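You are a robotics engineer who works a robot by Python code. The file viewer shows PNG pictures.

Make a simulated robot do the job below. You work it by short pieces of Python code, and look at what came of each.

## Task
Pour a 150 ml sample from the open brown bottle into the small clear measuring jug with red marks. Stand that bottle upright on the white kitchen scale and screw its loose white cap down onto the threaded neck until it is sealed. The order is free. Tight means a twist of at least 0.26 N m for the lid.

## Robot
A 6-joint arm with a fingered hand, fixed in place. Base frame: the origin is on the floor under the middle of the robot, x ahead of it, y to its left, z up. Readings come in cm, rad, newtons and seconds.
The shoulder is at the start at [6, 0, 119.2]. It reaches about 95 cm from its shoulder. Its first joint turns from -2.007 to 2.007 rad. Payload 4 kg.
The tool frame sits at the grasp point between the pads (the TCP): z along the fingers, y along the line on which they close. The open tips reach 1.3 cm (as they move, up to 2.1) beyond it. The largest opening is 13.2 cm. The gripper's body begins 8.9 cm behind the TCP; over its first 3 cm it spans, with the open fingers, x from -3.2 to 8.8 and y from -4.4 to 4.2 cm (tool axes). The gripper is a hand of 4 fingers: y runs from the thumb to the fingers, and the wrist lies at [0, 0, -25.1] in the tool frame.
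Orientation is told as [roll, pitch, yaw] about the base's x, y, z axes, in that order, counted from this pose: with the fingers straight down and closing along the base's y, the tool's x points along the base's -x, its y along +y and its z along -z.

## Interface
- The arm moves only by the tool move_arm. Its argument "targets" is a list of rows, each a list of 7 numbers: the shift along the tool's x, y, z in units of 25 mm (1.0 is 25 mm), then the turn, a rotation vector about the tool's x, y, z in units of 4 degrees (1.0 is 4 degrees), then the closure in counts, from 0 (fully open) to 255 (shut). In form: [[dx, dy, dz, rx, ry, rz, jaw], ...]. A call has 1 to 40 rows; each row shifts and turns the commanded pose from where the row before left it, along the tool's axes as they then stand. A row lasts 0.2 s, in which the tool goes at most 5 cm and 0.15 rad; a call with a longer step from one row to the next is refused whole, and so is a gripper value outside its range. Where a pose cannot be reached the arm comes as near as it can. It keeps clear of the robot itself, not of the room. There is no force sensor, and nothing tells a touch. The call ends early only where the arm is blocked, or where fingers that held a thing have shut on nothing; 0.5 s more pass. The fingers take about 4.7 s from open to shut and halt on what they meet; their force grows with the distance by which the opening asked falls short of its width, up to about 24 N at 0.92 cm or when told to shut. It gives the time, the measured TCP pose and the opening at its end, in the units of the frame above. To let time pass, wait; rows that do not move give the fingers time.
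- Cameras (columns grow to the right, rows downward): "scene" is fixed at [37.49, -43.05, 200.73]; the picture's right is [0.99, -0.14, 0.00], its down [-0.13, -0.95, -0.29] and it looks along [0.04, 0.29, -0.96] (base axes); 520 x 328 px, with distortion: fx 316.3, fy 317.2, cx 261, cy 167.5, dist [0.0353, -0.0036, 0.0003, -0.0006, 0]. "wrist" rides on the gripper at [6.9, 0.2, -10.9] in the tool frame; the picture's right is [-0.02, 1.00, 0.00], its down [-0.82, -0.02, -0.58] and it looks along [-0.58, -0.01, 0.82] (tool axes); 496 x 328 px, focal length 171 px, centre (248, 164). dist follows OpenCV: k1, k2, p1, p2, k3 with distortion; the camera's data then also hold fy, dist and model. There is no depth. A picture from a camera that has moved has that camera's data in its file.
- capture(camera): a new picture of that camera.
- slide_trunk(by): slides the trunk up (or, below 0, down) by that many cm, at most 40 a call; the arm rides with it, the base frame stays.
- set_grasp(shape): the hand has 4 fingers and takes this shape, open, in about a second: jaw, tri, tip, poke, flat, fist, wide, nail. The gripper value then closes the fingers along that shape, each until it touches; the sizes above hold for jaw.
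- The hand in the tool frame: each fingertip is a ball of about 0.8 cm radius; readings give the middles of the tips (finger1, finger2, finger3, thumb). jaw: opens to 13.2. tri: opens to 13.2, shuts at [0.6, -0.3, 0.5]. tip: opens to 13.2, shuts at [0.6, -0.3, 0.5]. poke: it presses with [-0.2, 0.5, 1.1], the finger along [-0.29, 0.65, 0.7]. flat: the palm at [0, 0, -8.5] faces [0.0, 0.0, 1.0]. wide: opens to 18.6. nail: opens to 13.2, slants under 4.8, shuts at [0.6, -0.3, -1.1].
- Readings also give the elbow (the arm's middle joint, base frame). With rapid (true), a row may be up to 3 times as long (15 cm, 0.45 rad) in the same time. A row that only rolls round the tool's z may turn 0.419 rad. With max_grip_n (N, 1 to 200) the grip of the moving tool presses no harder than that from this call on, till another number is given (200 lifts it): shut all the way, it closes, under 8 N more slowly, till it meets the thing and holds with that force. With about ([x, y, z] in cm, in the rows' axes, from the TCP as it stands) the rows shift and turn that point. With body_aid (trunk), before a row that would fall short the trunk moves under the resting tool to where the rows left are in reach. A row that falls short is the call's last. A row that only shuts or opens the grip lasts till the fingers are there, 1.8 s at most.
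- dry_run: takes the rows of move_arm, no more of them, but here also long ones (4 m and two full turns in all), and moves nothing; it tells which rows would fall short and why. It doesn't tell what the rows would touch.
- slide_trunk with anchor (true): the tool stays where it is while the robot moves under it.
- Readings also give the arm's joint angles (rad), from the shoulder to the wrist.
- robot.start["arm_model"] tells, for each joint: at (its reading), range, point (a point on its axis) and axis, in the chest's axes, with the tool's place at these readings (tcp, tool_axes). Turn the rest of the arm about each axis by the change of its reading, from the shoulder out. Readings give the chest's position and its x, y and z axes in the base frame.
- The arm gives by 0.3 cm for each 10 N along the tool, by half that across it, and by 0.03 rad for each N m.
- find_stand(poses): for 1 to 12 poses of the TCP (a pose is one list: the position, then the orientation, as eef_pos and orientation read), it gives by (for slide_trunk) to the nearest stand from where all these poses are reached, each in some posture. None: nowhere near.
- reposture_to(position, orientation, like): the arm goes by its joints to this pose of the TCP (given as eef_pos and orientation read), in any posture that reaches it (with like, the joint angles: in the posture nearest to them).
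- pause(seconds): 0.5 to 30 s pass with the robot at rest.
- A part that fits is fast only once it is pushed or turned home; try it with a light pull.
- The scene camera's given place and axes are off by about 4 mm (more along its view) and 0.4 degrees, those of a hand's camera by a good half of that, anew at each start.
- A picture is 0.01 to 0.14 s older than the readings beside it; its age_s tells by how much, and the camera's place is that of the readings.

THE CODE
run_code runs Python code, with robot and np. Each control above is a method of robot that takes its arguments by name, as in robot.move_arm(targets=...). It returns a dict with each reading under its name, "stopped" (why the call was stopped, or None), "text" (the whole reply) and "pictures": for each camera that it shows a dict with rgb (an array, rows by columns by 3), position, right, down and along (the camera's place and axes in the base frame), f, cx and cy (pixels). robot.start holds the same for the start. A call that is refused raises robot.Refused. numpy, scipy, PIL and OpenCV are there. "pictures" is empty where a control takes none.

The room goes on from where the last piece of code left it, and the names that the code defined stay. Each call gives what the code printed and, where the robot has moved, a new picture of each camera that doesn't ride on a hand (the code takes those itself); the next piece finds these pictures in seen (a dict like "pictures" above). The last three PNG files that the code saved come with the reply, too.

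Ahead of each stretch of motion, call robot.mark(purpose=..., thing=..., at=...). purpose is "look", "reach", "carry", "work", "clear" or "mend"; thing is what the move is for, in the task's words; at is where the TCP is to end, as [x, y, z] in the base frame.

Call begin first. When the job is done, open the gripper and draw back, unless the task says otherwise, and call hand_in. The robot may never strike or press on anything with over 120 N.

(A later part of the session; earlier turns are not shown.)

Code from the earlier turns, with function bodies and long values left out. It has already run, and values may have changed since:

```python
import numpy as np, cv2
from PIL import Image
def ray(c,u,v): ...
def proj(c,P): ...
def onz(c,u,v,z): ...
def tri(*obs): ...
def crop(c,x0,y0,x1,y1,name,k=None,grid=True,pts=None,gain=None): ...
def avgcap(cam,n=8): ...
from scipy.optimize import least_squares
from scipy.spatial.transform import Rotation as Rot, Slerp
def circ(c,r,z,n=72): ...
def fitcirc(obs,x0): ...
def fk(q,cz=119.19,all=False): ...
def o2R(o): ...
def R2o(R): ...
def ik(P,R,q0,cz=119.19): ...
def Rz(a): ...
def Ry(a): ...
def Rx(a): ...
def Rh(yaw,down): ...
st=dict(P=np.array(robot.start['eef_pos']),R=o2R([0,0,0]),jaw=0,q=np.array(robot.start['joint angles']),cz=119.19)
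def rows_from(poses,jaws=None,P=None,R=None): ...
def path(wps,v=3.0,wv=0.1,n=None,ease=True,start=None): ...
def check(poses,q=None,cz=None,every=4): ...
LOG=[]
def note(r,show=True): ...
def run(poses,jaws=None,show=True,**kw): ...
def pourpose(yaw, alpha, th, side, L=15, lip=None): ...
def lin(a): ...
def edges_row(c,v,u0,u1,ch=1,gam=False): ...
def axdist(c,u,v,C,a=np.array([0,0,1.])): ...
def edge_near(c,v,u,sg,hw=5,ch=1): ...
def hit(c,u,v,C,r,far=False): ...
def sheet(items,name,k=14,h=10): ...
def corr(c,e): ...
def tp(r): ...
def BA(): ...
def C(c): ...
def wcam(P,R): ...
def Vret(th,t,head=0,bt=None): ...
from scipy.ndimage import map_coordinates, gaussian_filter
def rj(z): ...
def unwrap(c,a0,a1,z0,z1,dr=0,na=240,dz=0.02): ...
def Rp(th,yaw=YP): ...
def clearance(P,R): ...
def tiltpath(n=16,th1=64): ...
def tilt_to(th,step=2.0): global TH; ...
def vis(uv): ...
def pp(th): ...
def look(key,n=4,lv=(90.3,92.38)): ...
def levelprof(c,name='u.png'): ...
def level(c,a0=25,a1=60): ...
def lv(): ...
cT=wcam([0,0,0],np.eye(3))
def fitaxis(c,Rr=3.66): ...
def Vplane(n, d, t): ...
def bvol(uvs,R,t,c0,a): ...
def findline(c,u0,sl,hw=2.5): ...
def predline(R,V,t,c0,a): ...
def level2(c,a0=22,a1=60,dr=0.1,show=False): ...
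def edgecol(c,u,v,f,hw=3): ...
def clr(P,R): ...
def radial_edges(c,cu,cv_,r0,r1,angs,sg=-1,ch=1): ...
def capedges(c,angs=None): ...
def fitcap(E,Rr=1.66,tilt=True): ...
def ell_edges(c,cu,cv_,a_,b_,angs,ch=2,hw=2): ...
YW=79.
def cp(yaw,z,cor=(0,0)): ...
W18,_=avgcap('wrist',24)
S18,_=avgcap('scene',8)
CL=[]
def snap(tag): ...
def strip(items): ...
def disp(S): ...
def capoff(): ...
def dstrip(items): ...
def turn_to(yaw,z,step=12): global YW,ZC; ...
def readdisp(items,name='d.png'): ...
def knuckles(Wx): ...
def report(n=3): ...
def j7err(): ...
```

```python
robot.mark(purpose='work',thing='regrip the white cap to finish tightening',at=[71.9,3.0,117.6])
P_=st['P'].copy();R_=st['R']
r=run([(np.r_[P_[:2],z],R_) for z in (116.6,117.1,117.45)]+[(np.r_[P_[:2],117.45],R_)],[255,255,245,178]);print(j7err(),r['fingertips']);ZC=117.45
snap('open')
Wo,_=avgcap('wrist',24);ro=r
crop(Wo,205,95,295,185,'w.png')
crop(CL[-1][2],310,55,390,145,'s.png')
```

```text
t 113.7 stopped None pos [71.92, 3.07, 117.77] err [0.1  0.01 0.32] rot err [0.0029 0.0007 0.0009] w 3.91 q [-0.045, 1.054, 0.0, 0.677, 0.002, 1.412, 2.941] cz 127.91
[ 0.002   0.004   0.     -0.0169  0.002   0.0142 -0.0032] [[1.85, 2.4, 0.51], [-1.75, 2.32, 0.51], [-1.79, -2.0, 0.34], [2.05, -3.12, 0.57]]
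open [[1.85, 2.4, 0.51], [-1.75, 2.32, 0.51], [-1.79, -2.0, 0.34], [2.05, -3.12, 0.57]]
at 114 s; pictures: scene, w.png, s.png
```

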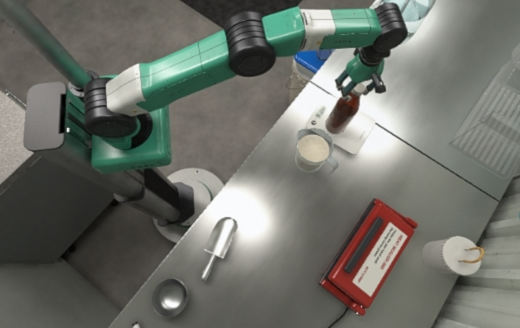

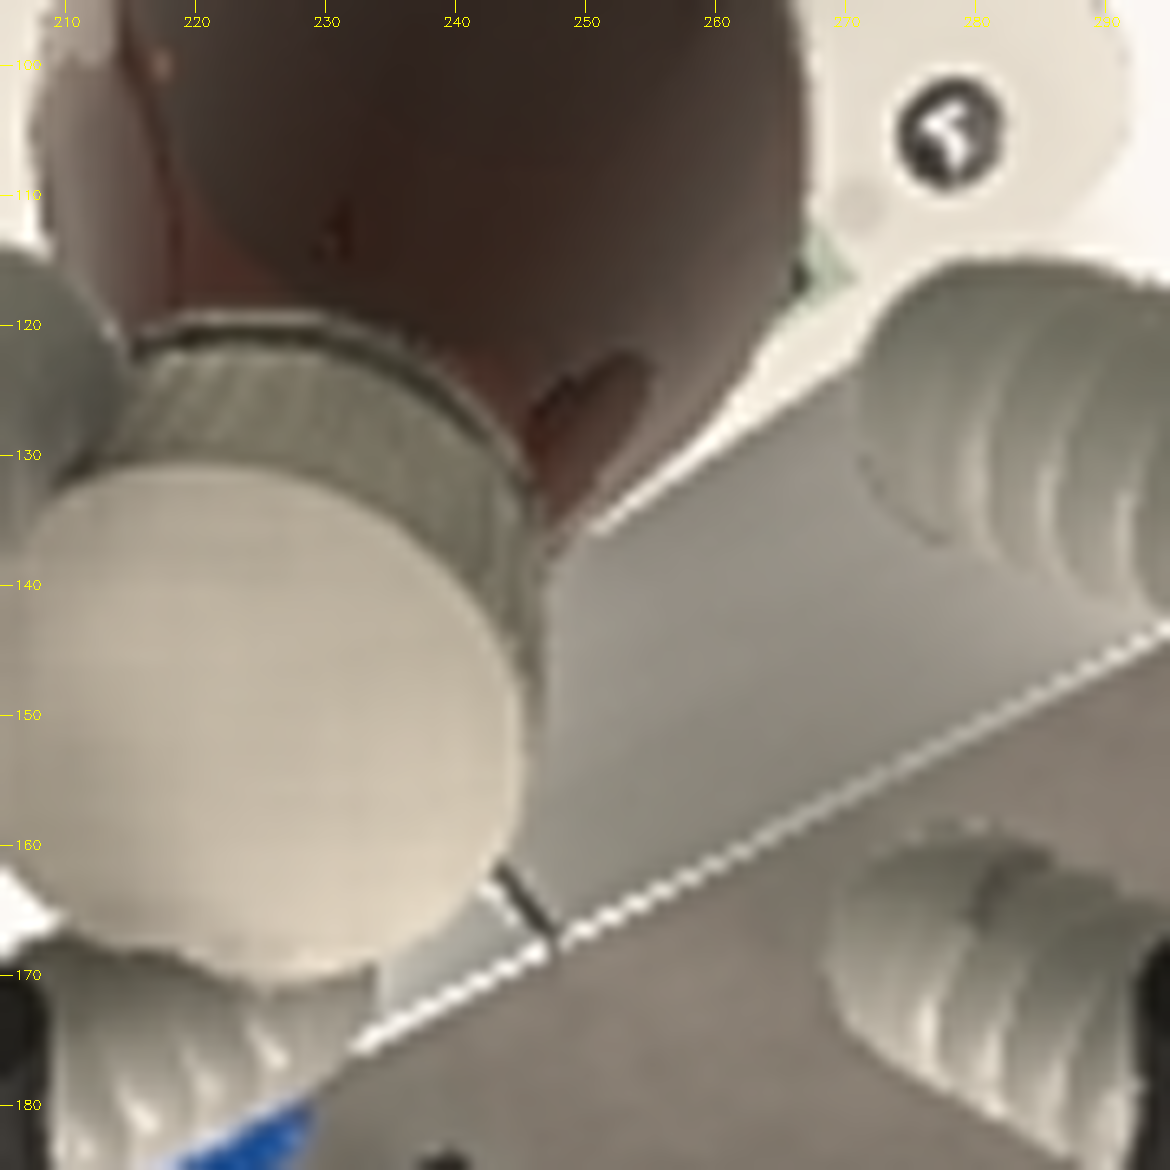

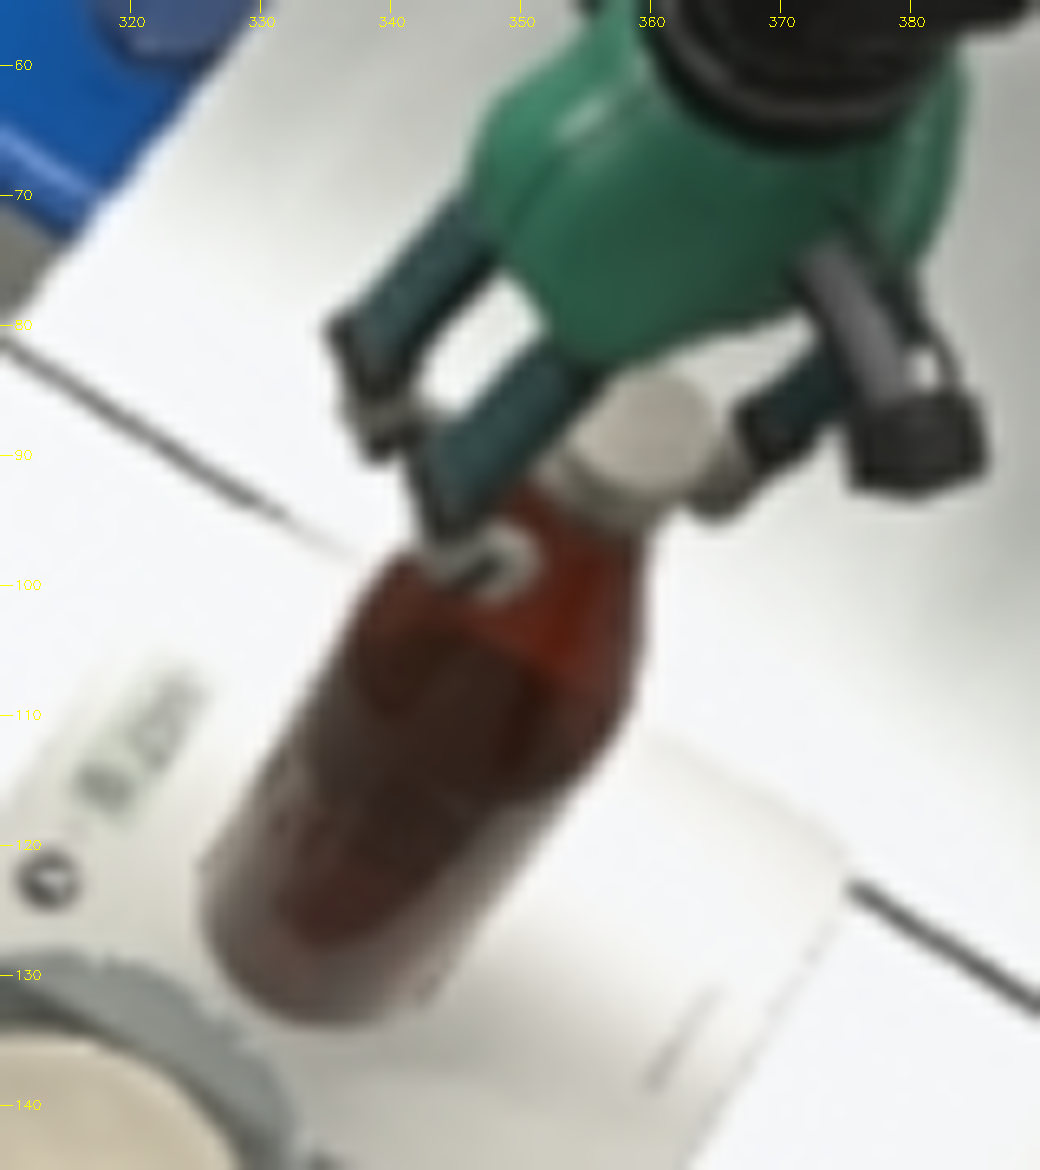

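```python
r=robot.pause(seconds=0.5);note(r);print(r['fingertips'])
snap('open2')
crop(CL[-1][1],160,45,330,200,'w.png')
crop(CL[-1][2],310,55,390,145,'s.png')
```

```text
t 114.2 stopped None pos [71.93, 3.07, 117.75] err [0.11 0.01 0.3 ] rot err [0.0029 0.0007 0.0009] w 4.14 q [-0.045, 1.054, 0.0, 0.677, 0.002, 1.412, 2.941] cz 127.9
[[1.83, 2.43, 0.37], [-1.85, 2.41, 0.47], [-1.92, -2.12, 0.29], [2.0, -3.16, 0.49]]
open2 [[1.83, 2.43, 0.37], [-1.85, 2.41, 0.47], [-1.92, -2.12, 0.29], [2.0, -3.16, 0.49]]
at 114 s; pictures: scene, w.png, s.png
```

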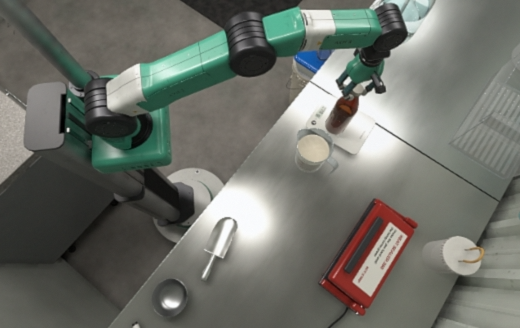

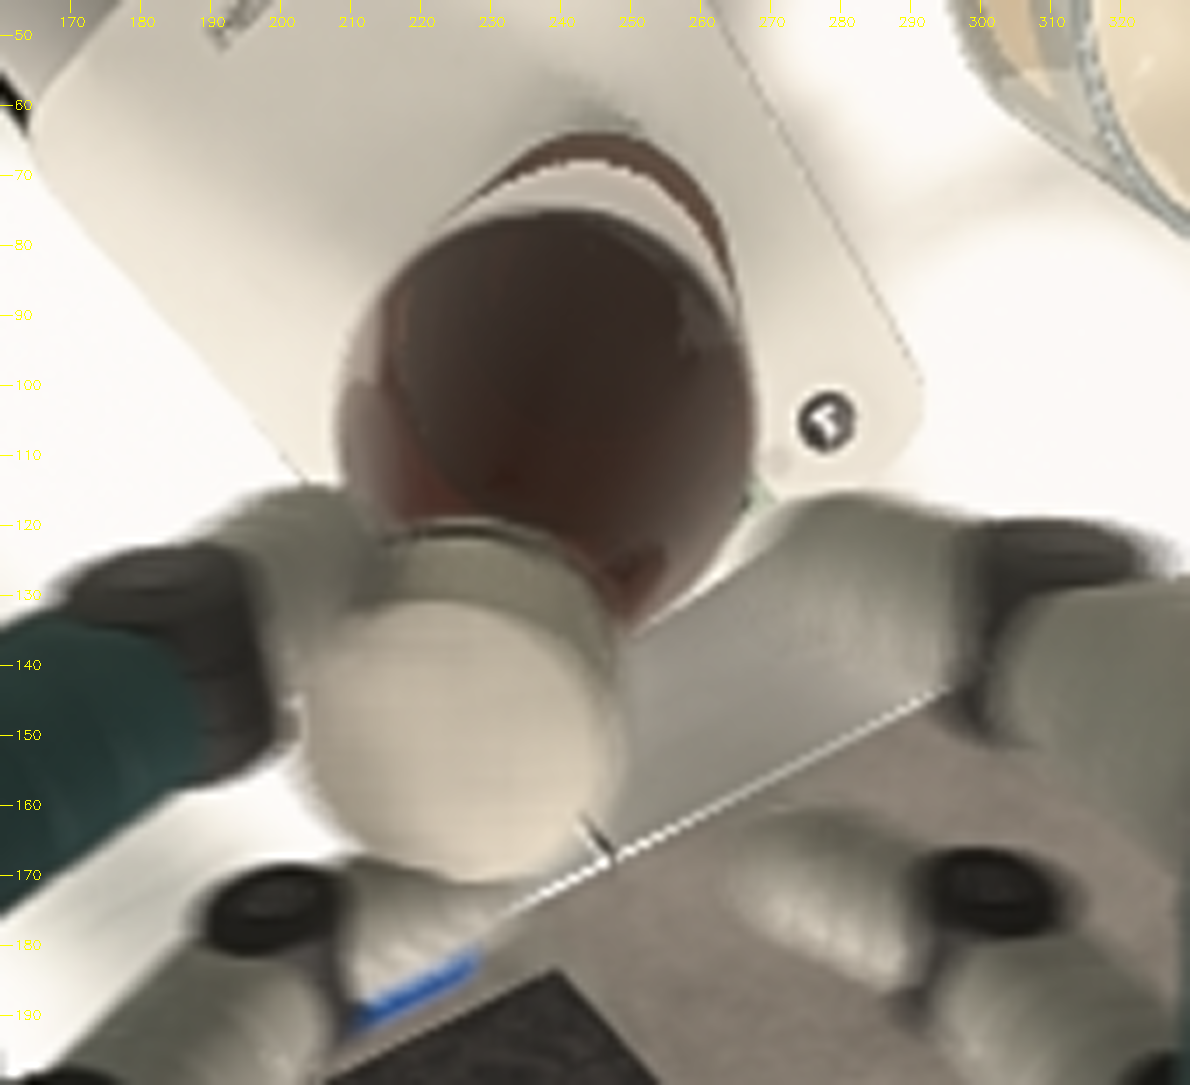

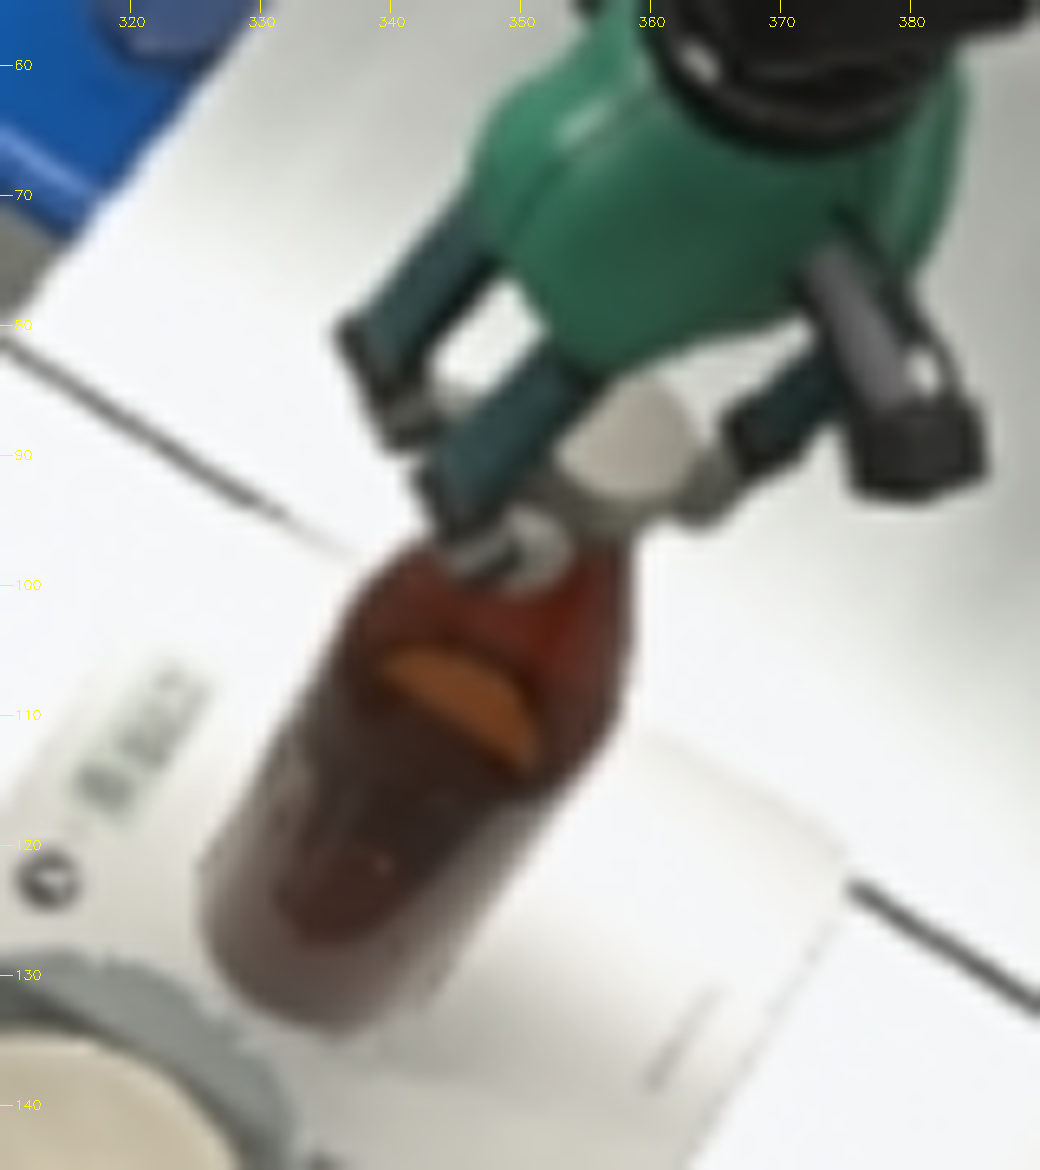

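```python
F=[robot.capture(camera='wrist')['pictures']['wrist'] for i in range(16)]
T=[cv2.resize(f['rgb'][55:195,175:315],None,fx=3,fy=3,interpolation=cv2.INTER_CUBIC) for f in F[::3]]
Image.fromarray(np.vstack([np.hstack(T[:3]),np.hstack(T[3:6])])).save('f.png')
print([np.abs(f['rgb'][110:190,175:315].astype(float)-F[0]['rgb'][110:190,175:315]).mean().round(1) for f in F])
print(robot.dry_run(targets=[[0,0,0,0,0,0,178]])['text'])
print(LOG[-2][0]['text'])
```

```text
[np.float64(0.0), np.float64(10.1), np.float64(1.0), np.float64(2.7), np.float64(6.1), np.float64(1.4), np.float64(9.8), np.float64(0.8), np.float64(5.3), np.float64(12.8), np.float64(2.7), np.float64(0.8), np.float64(8.9), np.float64(7.7), np.float64(2.9), np.float64(3.8)]
every row is in reach
fingertips at the last pose, as now bent (base frame): [[70.7, 0.9, 117.3], [70.0, 4.4, 117.3], [72.9, 5.2, 117.4], [74.9, 1.7, 117.1]]
time: 113.7
eef_pos: [71.92, 3.07, 117.77]
orientation: [0.0, -0.003, 1.816]
width: 3.91
shape: tri
fingertips: [[1.85, 2.4, 0.51], [-1.75, 2.32, 0.51], [-1.79, -2.0, 0.34], [2.05, -3.12, 0.57]]
joint angles: [-0.045, 1.054, 0.0, 0.677, 0.002, 1.412, 2.941]
elbow: [41.76, 1.38, 143.97]
joints allow a turn about the tool's z of: [0.0, -5.934]
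trunk travel left (down, up): [-98.7, 0.3]
chest position: [-0.06, -0.05, 127.91]
chest axes: [[1.0, 0.0, 0.0002], [0.0, 1.0, 0.0], [-0.0002, 0.0, 1.0]]
at 114 s; pictures: scene, f.png
```

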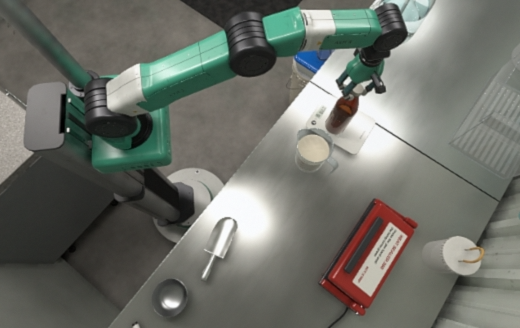

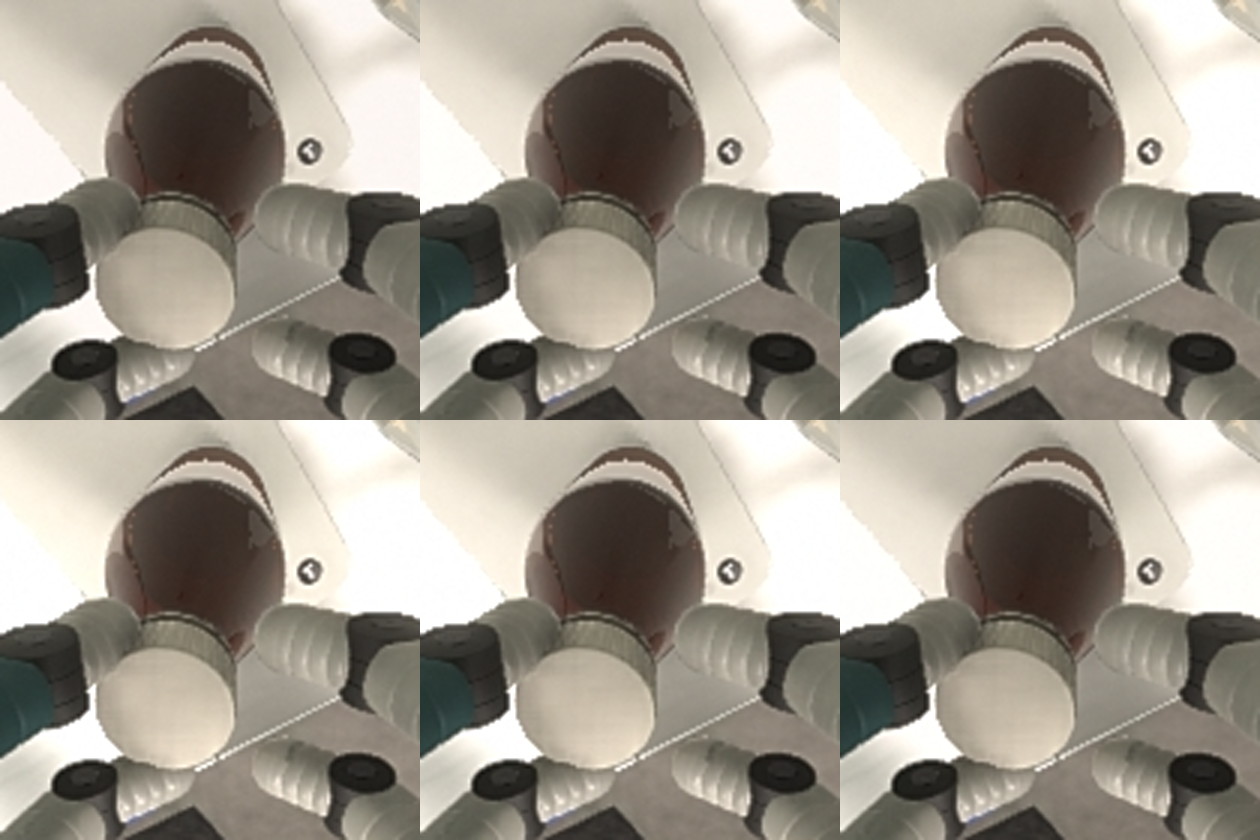

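```python
Wn,_=avgcap('wrist',16);Sn,_=avgcap('scene',8);cn=C(Wn);print(cn['position'])
def basefit(c,cu,cv_):
    E=radial_edges(c,cu,cv_,16,23,np.arange(-135,-44,7.5),1,2)
    p=np.array([onz(c,u,v,92.1) for u,v in E]);rr=least_squares(lambda x:np.linalg.norm(p[:,:2]-x,axis=1)-3.63,[72,3],loss='soft_l1',f_scale=.05);return rr.x.round(2),E
def btn(c):
    u,v=proj(c,[64.9,5.68,91.95])[0];g=c['rgb'].mean(2);y,x=np.mgrid[int(v)-8:int(v)+9,int(u)-8:int(u)+9];w_=np.clip(150-g[y,x],0,None)>0
    from scipy.ndimage import binary_fill_holes
    w_=binary_fill_holes(w_);return onz(c,x[w_].mean()+.5,y[w_].mean()+.5,91.95).round(2)
b,E=basefit(cn,245,83.5);print('now',b,btn(cn));print('ref',basefit(C(W18),249,80.5)[0],btn(C(W18)))
cf=fitcap(ell_edges(Wn,230.3,150.7,23,20,np.r_[0:360:8],0,2.2),1.68);print(cf)
print('cap base frame',(st['mP']+st['mR']@cf[0][:3]).round(2))
crop(Wn,175,55,315,195,'w.png',pts=E)
Image.fromarray(np.hstack([cv2.resize(np.clip(S['rgb'][100:145,305:360],0,255).astype(np.uint8),None,fx=12,fy=12,interpolation=cv2.INTER_CUBIC) for S in (S18,Sn)])).save('s.png')
```

```text
[ 73.34493178  -3.48241158 128.40541966]
now [72.31  3.42] [65.1   5.92 91.95]
ref [71.88  3.01] [64.76  5.86 91.95]
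(array([ 0.359, -1.338, -0.451, -0.007,  0.041]), np.float64(0.038))
cap base frame [ 73.32   3.05 118.2 ]
at 114 s; pictures: w.png, s.png
```

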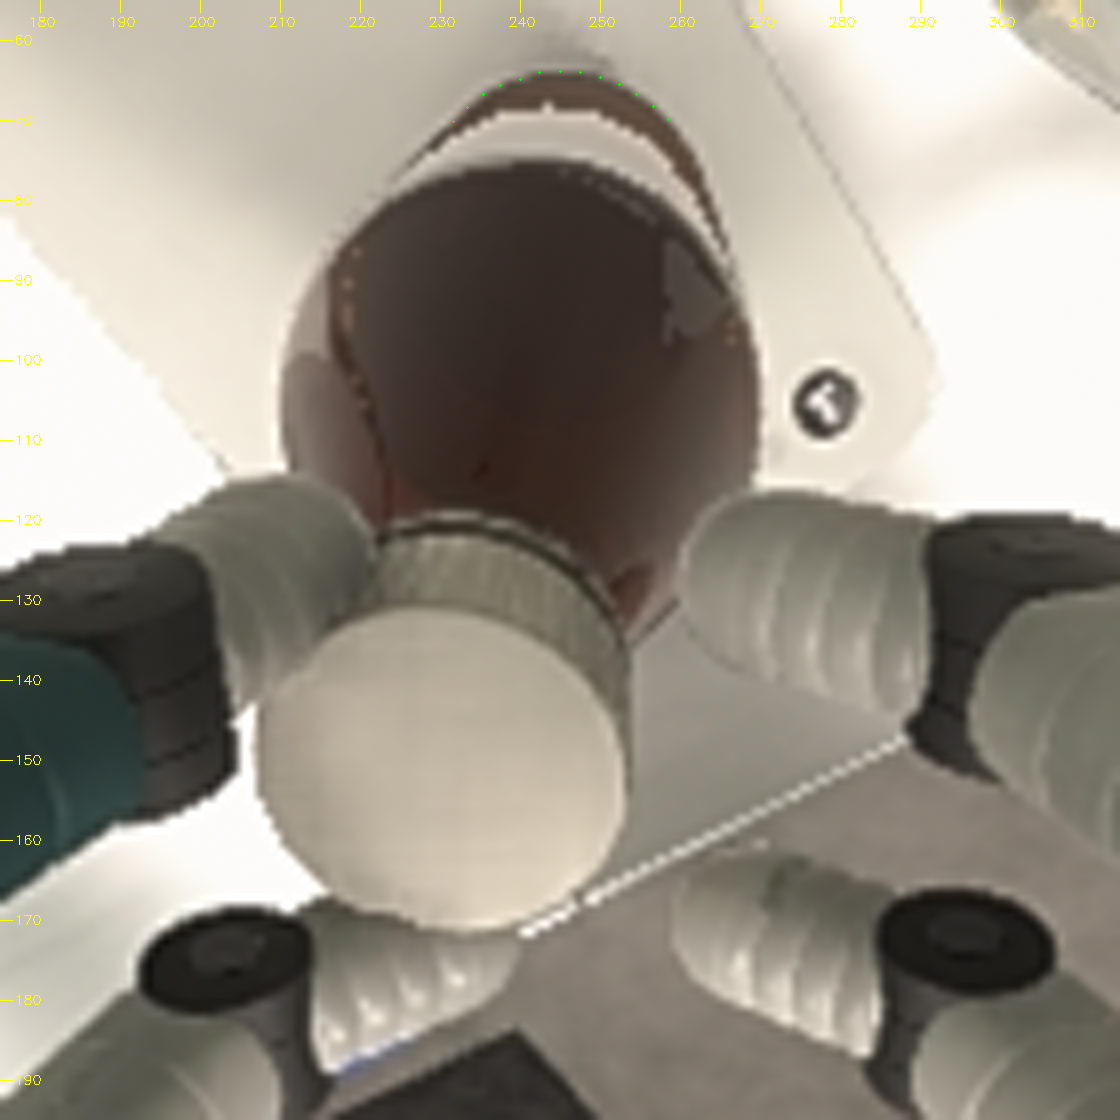

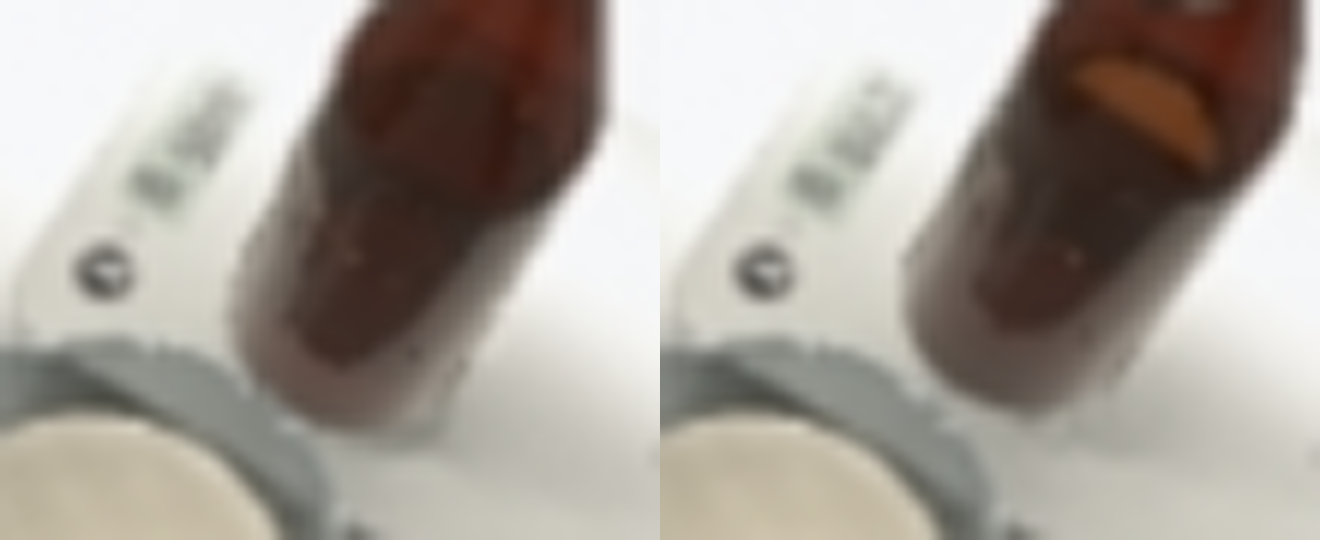

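```python
NK=np.array([72.15,3.42]);CO=np.array([0.0,0.0,0]);COR=np.array([-0.03,0.05])
robot.mark(purpose='mend',thing='stand the leaning bottle straight by its cap',at=[72.15,3.42,117.7])
P1,R1=cp(YW,117.55,COR);P_=st['P'].copy()
r=run([(P_+(P1-P_)*t,R1) for t in (.33,.66,1,1)],[200,220,240,255]);ZC=117.55;print(j7err(),capoff());snap('regrip')
crop(CL[-1][1],190,50,310,200,'w.png',pts=np.vstack([proj(C(CL[-1][1]),circ(NK,3.65,z,36)) for z in (92,106.8)]))
print(basefit(C(CL[-1][1]),247,82)[0],btn(C(CL[-1][1])))
crop(CL[-1][2],310,55,390,145,'s.png')
```

```text
t 116.2 stopped None pos [72.18, 3.42, 117.53] err [ 0.06 -0.05 -0.02] rot err [0.0024 0.0027 0.0009] w 2.84 q [-0.051, 1.073, 0.0, 0.639, 0.002, 1.433, 2.948] cz 127.88
[ 0.0019  0.0048  0.     -0.0108  0.002   0.0093 -0.0022] [0.026 0.003]
regrip [[1.79, 0.93, -0.07], [-1.82, 0.6, -0.23], [-1.76, -0.89, -0.13], [1.94, -2.07, 0.3]]
[71.92  3.71] [65.44  5.9  91.95]
at 116 s; pictures: scene, w.png, s.png
```

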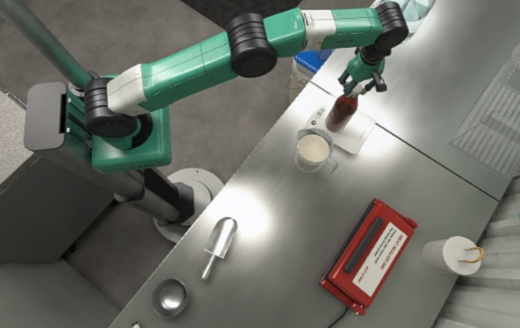

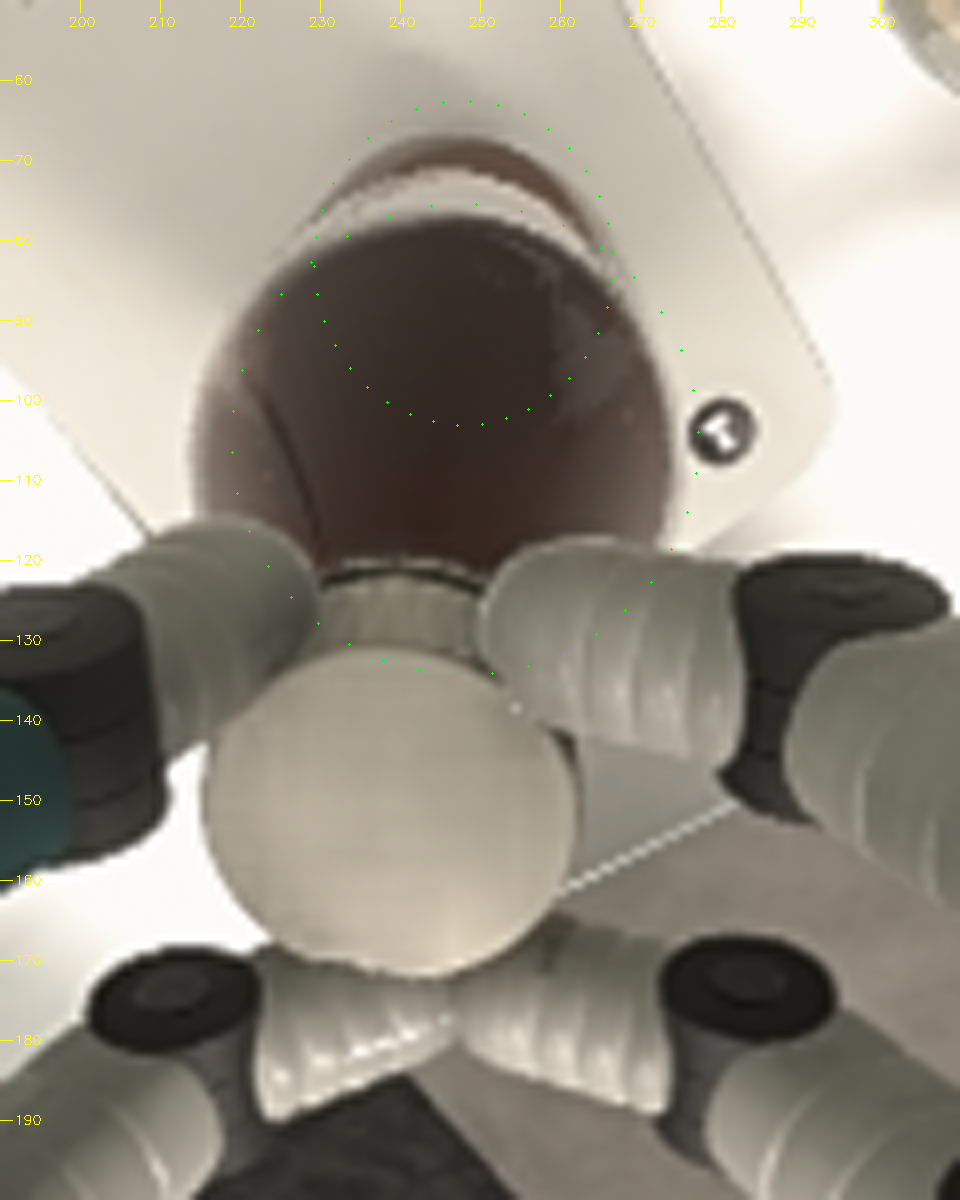

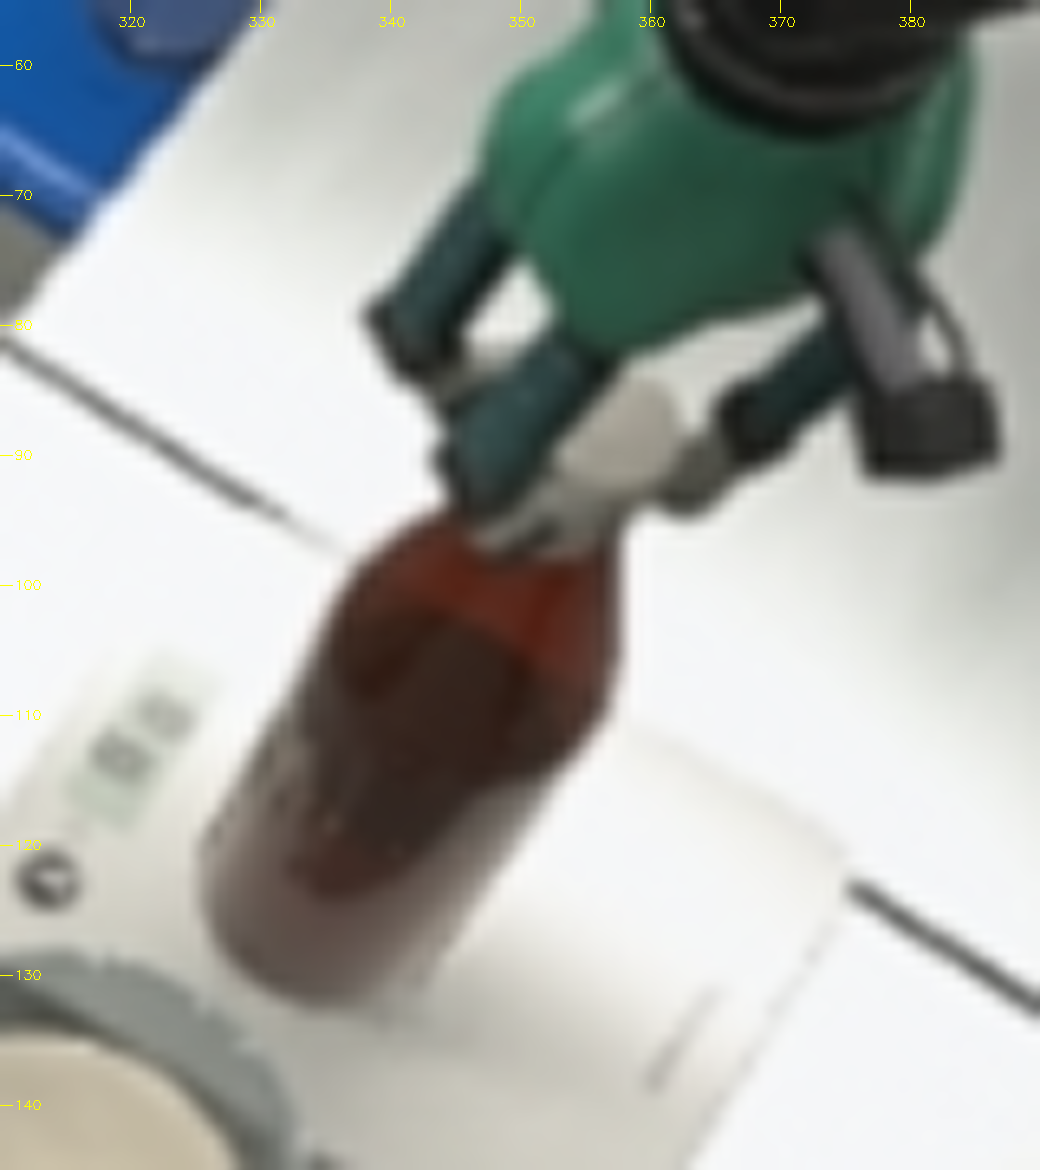

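```python
r=robot.pause(seconds=0.5);note(r);print(r['fingertips'])
snap('hang');Wn=CL[-1][1];Sn=CL[-1][2];cn=C(Wn)
def capfit2(Wx,cu,cv_,angs=np.r_[0:360:8]):
    E=ell_edges(Wx,cu,cv_,23.3,20.3,angs,0,2.6);x,_=fitcap(E,1.68,False);return x[:3],E
ct,E=capfit2(Wn,239,151.5);print('cap',ct)
def sil(c,top,a):
    a=a/np.linalg.norm(a);e1=np.cross(a,[0,1,0.3]);e1/=np.linalg.norm(e1);e2=np.cross(a,e1);t=np.linspace(0,2*np.pi,90,endpoint=False)
    Pp=np.vstack([top+a*(25.95-h)+r_*(np.cos(t)[:,None]*e1+np.sin(t)[:,None]*e2) for h,r_ in ((0.2,3.63),(5,3.66),(10,3.66),(14.9,3.66),(15.9,3.47),(17,3.15),(18,2.83))])
    uv=proj(c,Pp).astype(np.float32);return cv2.convexHull(uv)
def fitbottle(Wx,ct,x0=(0,0)):
    x=np.array(x0,float);im=gaussian_filter(Wx['rgb'][...,1].astype(float),.5)
    for hw in (4,2):
        H=sil(cT,ct,np.r_[x,1])[:,0];cen=H.mean(0);E=[]
        Hd=np.vstack([np.linspace(p,q,max(1,int(np.linalg.norm(q-p)/2)),endpoint=False) for p,q in zip(H,np.roll(H,-1,0))])
        for p in Hd:
            if p[1]<H[:,1].min()+9 or 90<p[1]<111:
                n=(p-cen)/np.linalg.norm(p-cen);rs=np.arange(-hw,hw,.1);pr_=map_coordinates(im,[p[1]+rs*n[1]-.5,p[0]+rs*n[0]-.5],order=3);E.append(p+n*rs[np.gradient(pr_).argmax()])
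        f=lambda x:(lambda Hh:[cv2.pointPolygonTest(Hh,(float(u),float(v)),True)-x[2] for u,v in E]+[x[2]*4])(sil(cT,ct,np.r_[x[:2],1]))
        x=least_squares(f,np.r_[x+1e-3,0.01],loss='soft_l1',f_scale=.4,diff_step=None,jac=lambda x:np.stack([(np.array(f(x+d))-np.array(f(x-d)))/2e-3 for d in np.eye(3)*1e-3],1)).x[:2]
    return np.r_[x,1]/np.linalg.norm(np.r_[x,1]),E
ax,E2=fitbottle(Wn,ct,(-.04,.025));print('axis tool',ax.round(3))
top=st['mP']+st['mR']@ct;print('top',top.round(2),'base',(top+25.95*st['mR']@ax).round(2),btn(cn))
crop(Wn,190,50,310,200,'w.png',pts=list(E)+list(sil(cT,ct,ax)[:,0]))
crop(Sn,310,55,390,145,'s.png',pts=sil(C(Sn),top,st['mR']@ax)[:,0])
```

```text
t 116.8 stopped None pos [72.2, 3.43, 117.52] err [ 0.08 -0.04 -0.03] rot err [0.0029 0.0007 0.0009] w 2.24 q [-0.051, 1.073, 0.0, 0.639, 0.002, 1.431, 2.948] cz 127.88
[[1.78, 0.94, 0.14], [-1.87, 0.33, -0.15], [-1.79, -0.78, 0.01], [2.04, -1.73, 0.3]]
hang [[1.78, 0.94, 0.14], [-1.87, 0.33, -0.15], [-1.79, -0.78, 0.01], [2.04, -1.73, 0.3]]
cap [ 0.382 -0.558 -0.531]
axis tool [-0.028 -0.007  1.   ]
top [ 72.83   3.19 118.05] base [72.81  4.02 92.11] [65.35  5.87 91.95]
at 117 s; pictures: scene, w.png, s.png
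```

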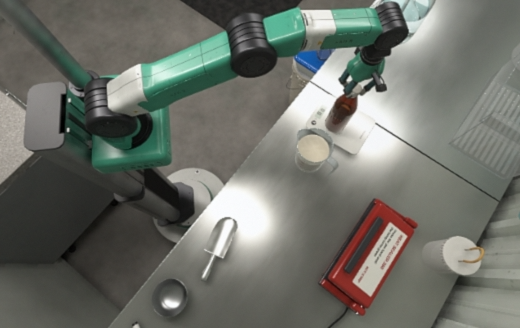

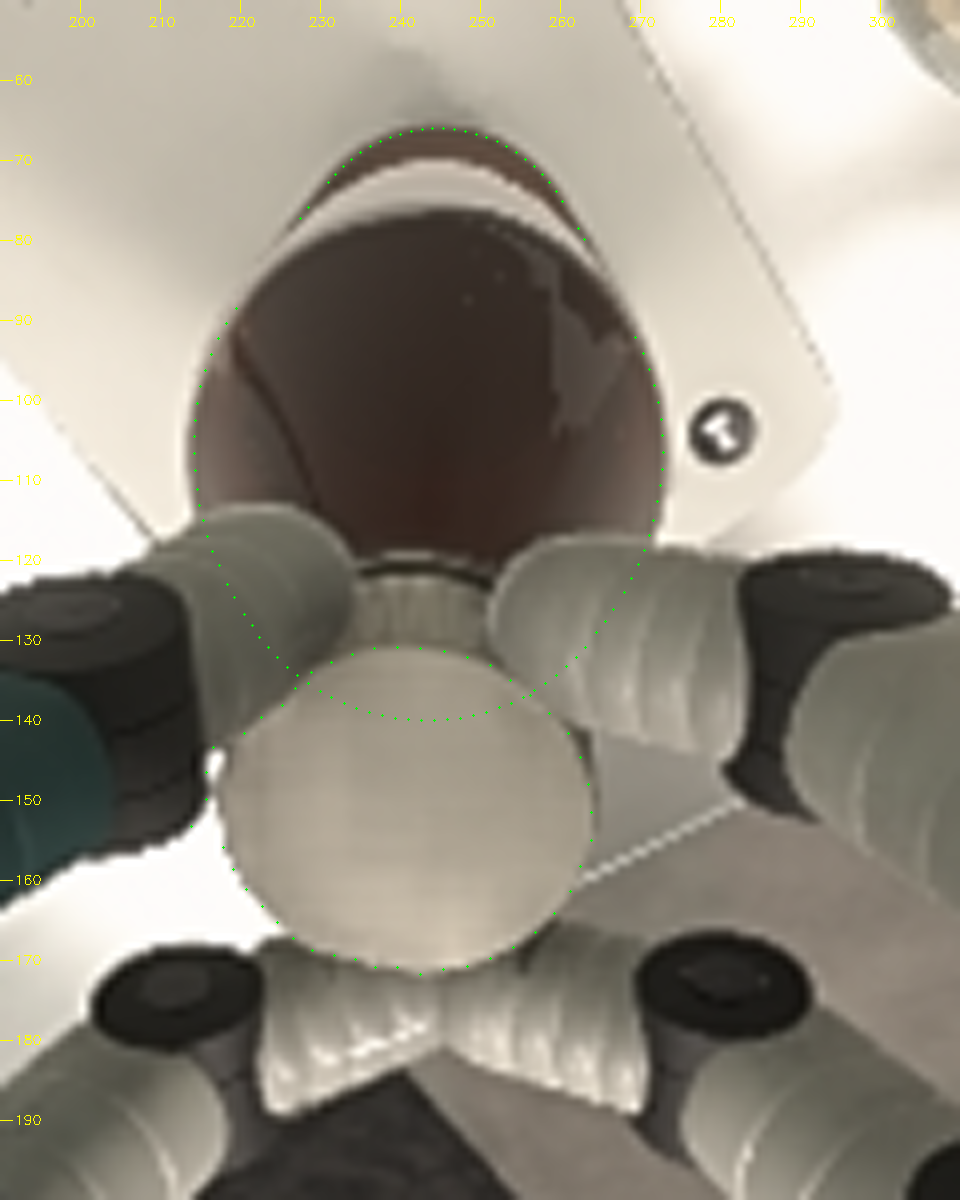

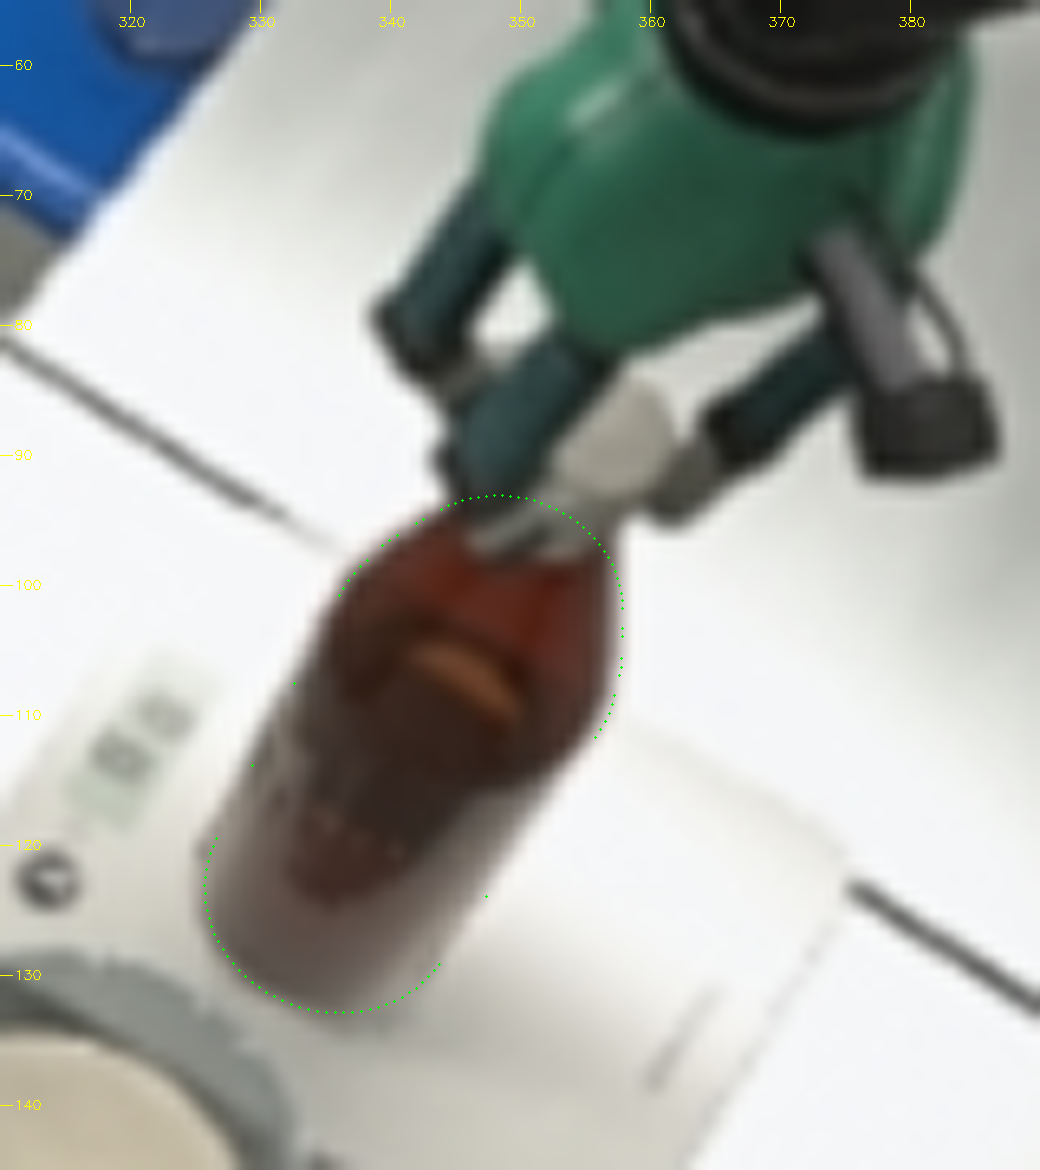

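```python
NK=np.array([72.2,3.4]);COR=np.zeros(2)
def align(ax):
    k=np.cross(ax,[0,0,1.]);return Rot.from_rotvec(k/max(np.linalg.norm(k),1e-9)*np.arcsin(np.linalg.norm(k))).as_matrix()
RA=align(ax);CT0=ct.copy()
def bp(yaw,ztop):
    R=Rh(yaw,90)@RA;return np.r_[NK+COR,ztop]-R@CT0,R
robot.mark(purpose='mend',thing='wind the wrist back and stand the bottle on the scale again',at=[72.2,3.4,117.3])
P_,R_=st['P'].copy(),st['R'].copy();ys=np.linspace(-256,-120,20);ps=[]
for i,y in enumerate(ys[1:]):
    t=min(1,(i+1)/4);Pn,Rn=bp(y,np.interp(i,[0,2,14,18],[118.25,118.45,118.45,118.0]))
    Rn=Rh(y,90)@Rot.from_rotvec(Rot.from_matrix(RA).as_rotvec()*t).as_matrix()
    d0=(P_-bp(-256,118.08)[0])*[1,1,0];ps.append((Pn+d0*(1-t),Rn))
ps+=[bp(-120,117.8),bp(-120,117.6),bp(-120,117.4)]
r=run(ps);YW=-120;ZC=117.4;print(j7err());snap('down')
def bstate():
    Wn=CL[-1][1];u,v=proj(cT,CT0)[0];ct,E=capfit2(Wn,u,v-1);ax,_=fitbottle(Wn,ct,(RA.T@[0,0,1.])[:2]);top=st['mP']+st['mR']@ct
    print('cap',ct,'axis',ax.round(3),'top',top.round(2),'base',(top+25.95*st['mR']@ax).round(2))
    crop(Wn,180,20,320,200,'w.png',pts=list(E)+list(sil(cT,ct,ax)[:,0]));return ct,ax,top,top+25.95*st['mR']@ax
bs=bstate();print(btn(C(CL[-1][1])));readdisp(CL[-1:])
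crop(CL[-1][2],310,55,390,145,'s.png',k=10,pts=sil(C(Sn),np.r_[NK,117.8],np.array([0,0,-1.]))[:,0])
```

```text
t 122.0 stopped None pos [72.43, 2.8, 117.47] err [-0.07 -0.    0.61] rot err [ 0.0021  0.002  -0.0046] w 2.18 q [-0.033, 1.059, 0.0, 0.674, 0.021, 1.389, 0.56] cz 127.84
[ 0.0019 -0.0005  0.     -0.0166  0.0003  0.018   0.0054]
down [[1.78, 0.94, 0.14], [-1.87, 0.33, -0.15], [-1.79, -0.78, 0.01], [2.0, -1.69, 0.38]]
cap [ 0.505 -0.589 -0.672] axis [-0.031 -0.003  1.   ] top [ 72.16   3.52 118.15] base [72.17  3.46 92.2 ]
[65.21  5.21 91.95]
at 122 s; pictures: scene, w.png, d.png, s.png
```

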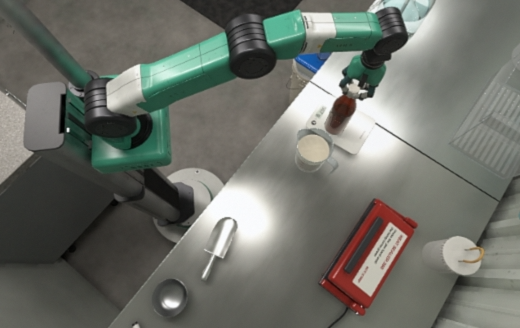

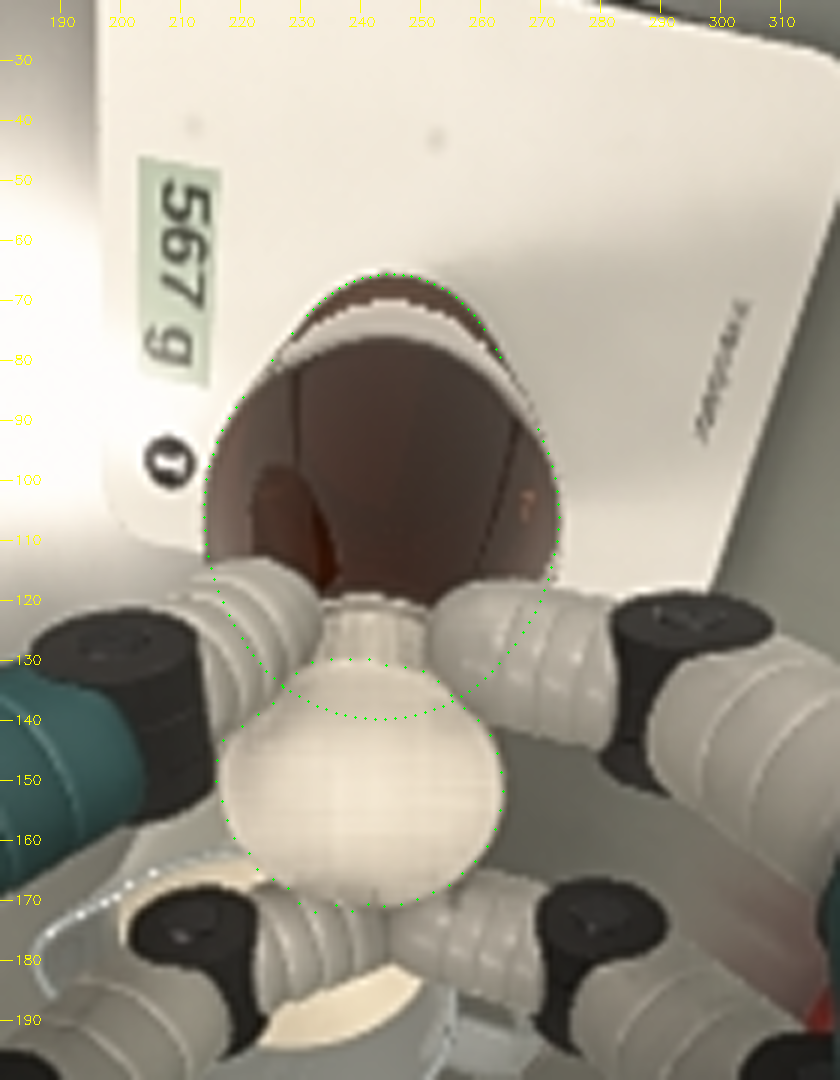

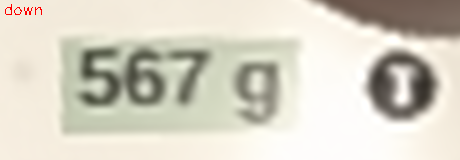

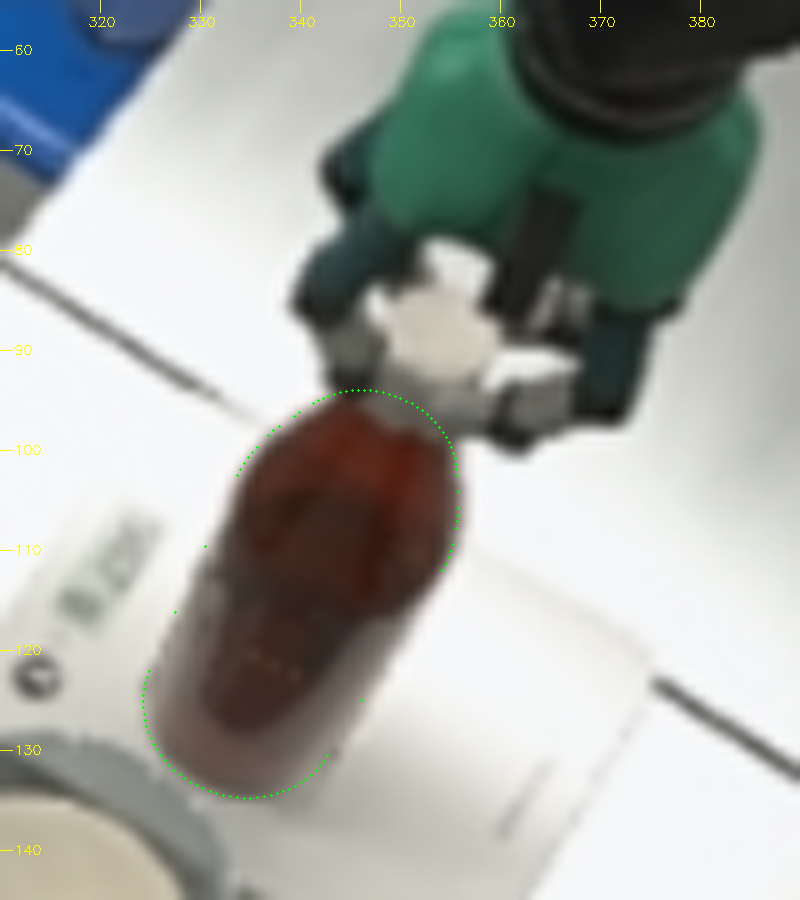

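```python
robot.mark(purpose='work',thing='tighten the white cap on the bottle',at=[72.2,3.4,117.3])
CT0=np.array([0.42,-0.58,-0.53]);COR=np.array([0.03,0.03])
def turn2(yaw,z,step=5,n=None):
    global YW,ZC
    n=n or max(1,int(np.ceil(abs(yaw-YW)/step)));f=np.arange(1,n+1)/n
    r=run([bp(YW+(yaw-YW)*t,ZC+(z-ZC)*t) for t in f]);YW=yaw;ZC=z;print(j7err());snap(f'{yaw} {z}');return r
r=turn2(-122,115.9,n=5);bs=bstate();print(btn(C(CL[-1][1])))
readdisp(CL[-2:])
crop(CL[-1][2],310,55,390,145,'s.png',k=10,pts=sil(C(Sn),np.r_[NK,117.8],np.array([0,0,-1.]))[:,0])
```

```text
t 123.4 stopped None pos [72.39, 2.68, 117.17] err [-0.12 -0.1   1.81] rot err [ 0.002  -0.0098  0.003 ] w 2.21 q [-0.033, 1.054, 0.0, 0.698, 0.023, 1.36, 0.585] cz 127.97
[ 0.0018 -0.0119  0.     -0.0327  0.0029  0.0362 -0.0036]
-122 115.9 [[1.78, 0.94, 0.14], [-1.78, 0.21, -0.21], [-1.82, -0.58, -0.19], [1.99, -1.58, 0.31]]
cap [ 0.577 -0.45  -0.979] axis [-0.039 -0.016  0.999] top [ 72.28   3.39 118.16] base [72.18  3.32 92.21]
[65.19  5.26 91.95]
at 123 s; pictures: scene, w.png, d.png, s.png
```

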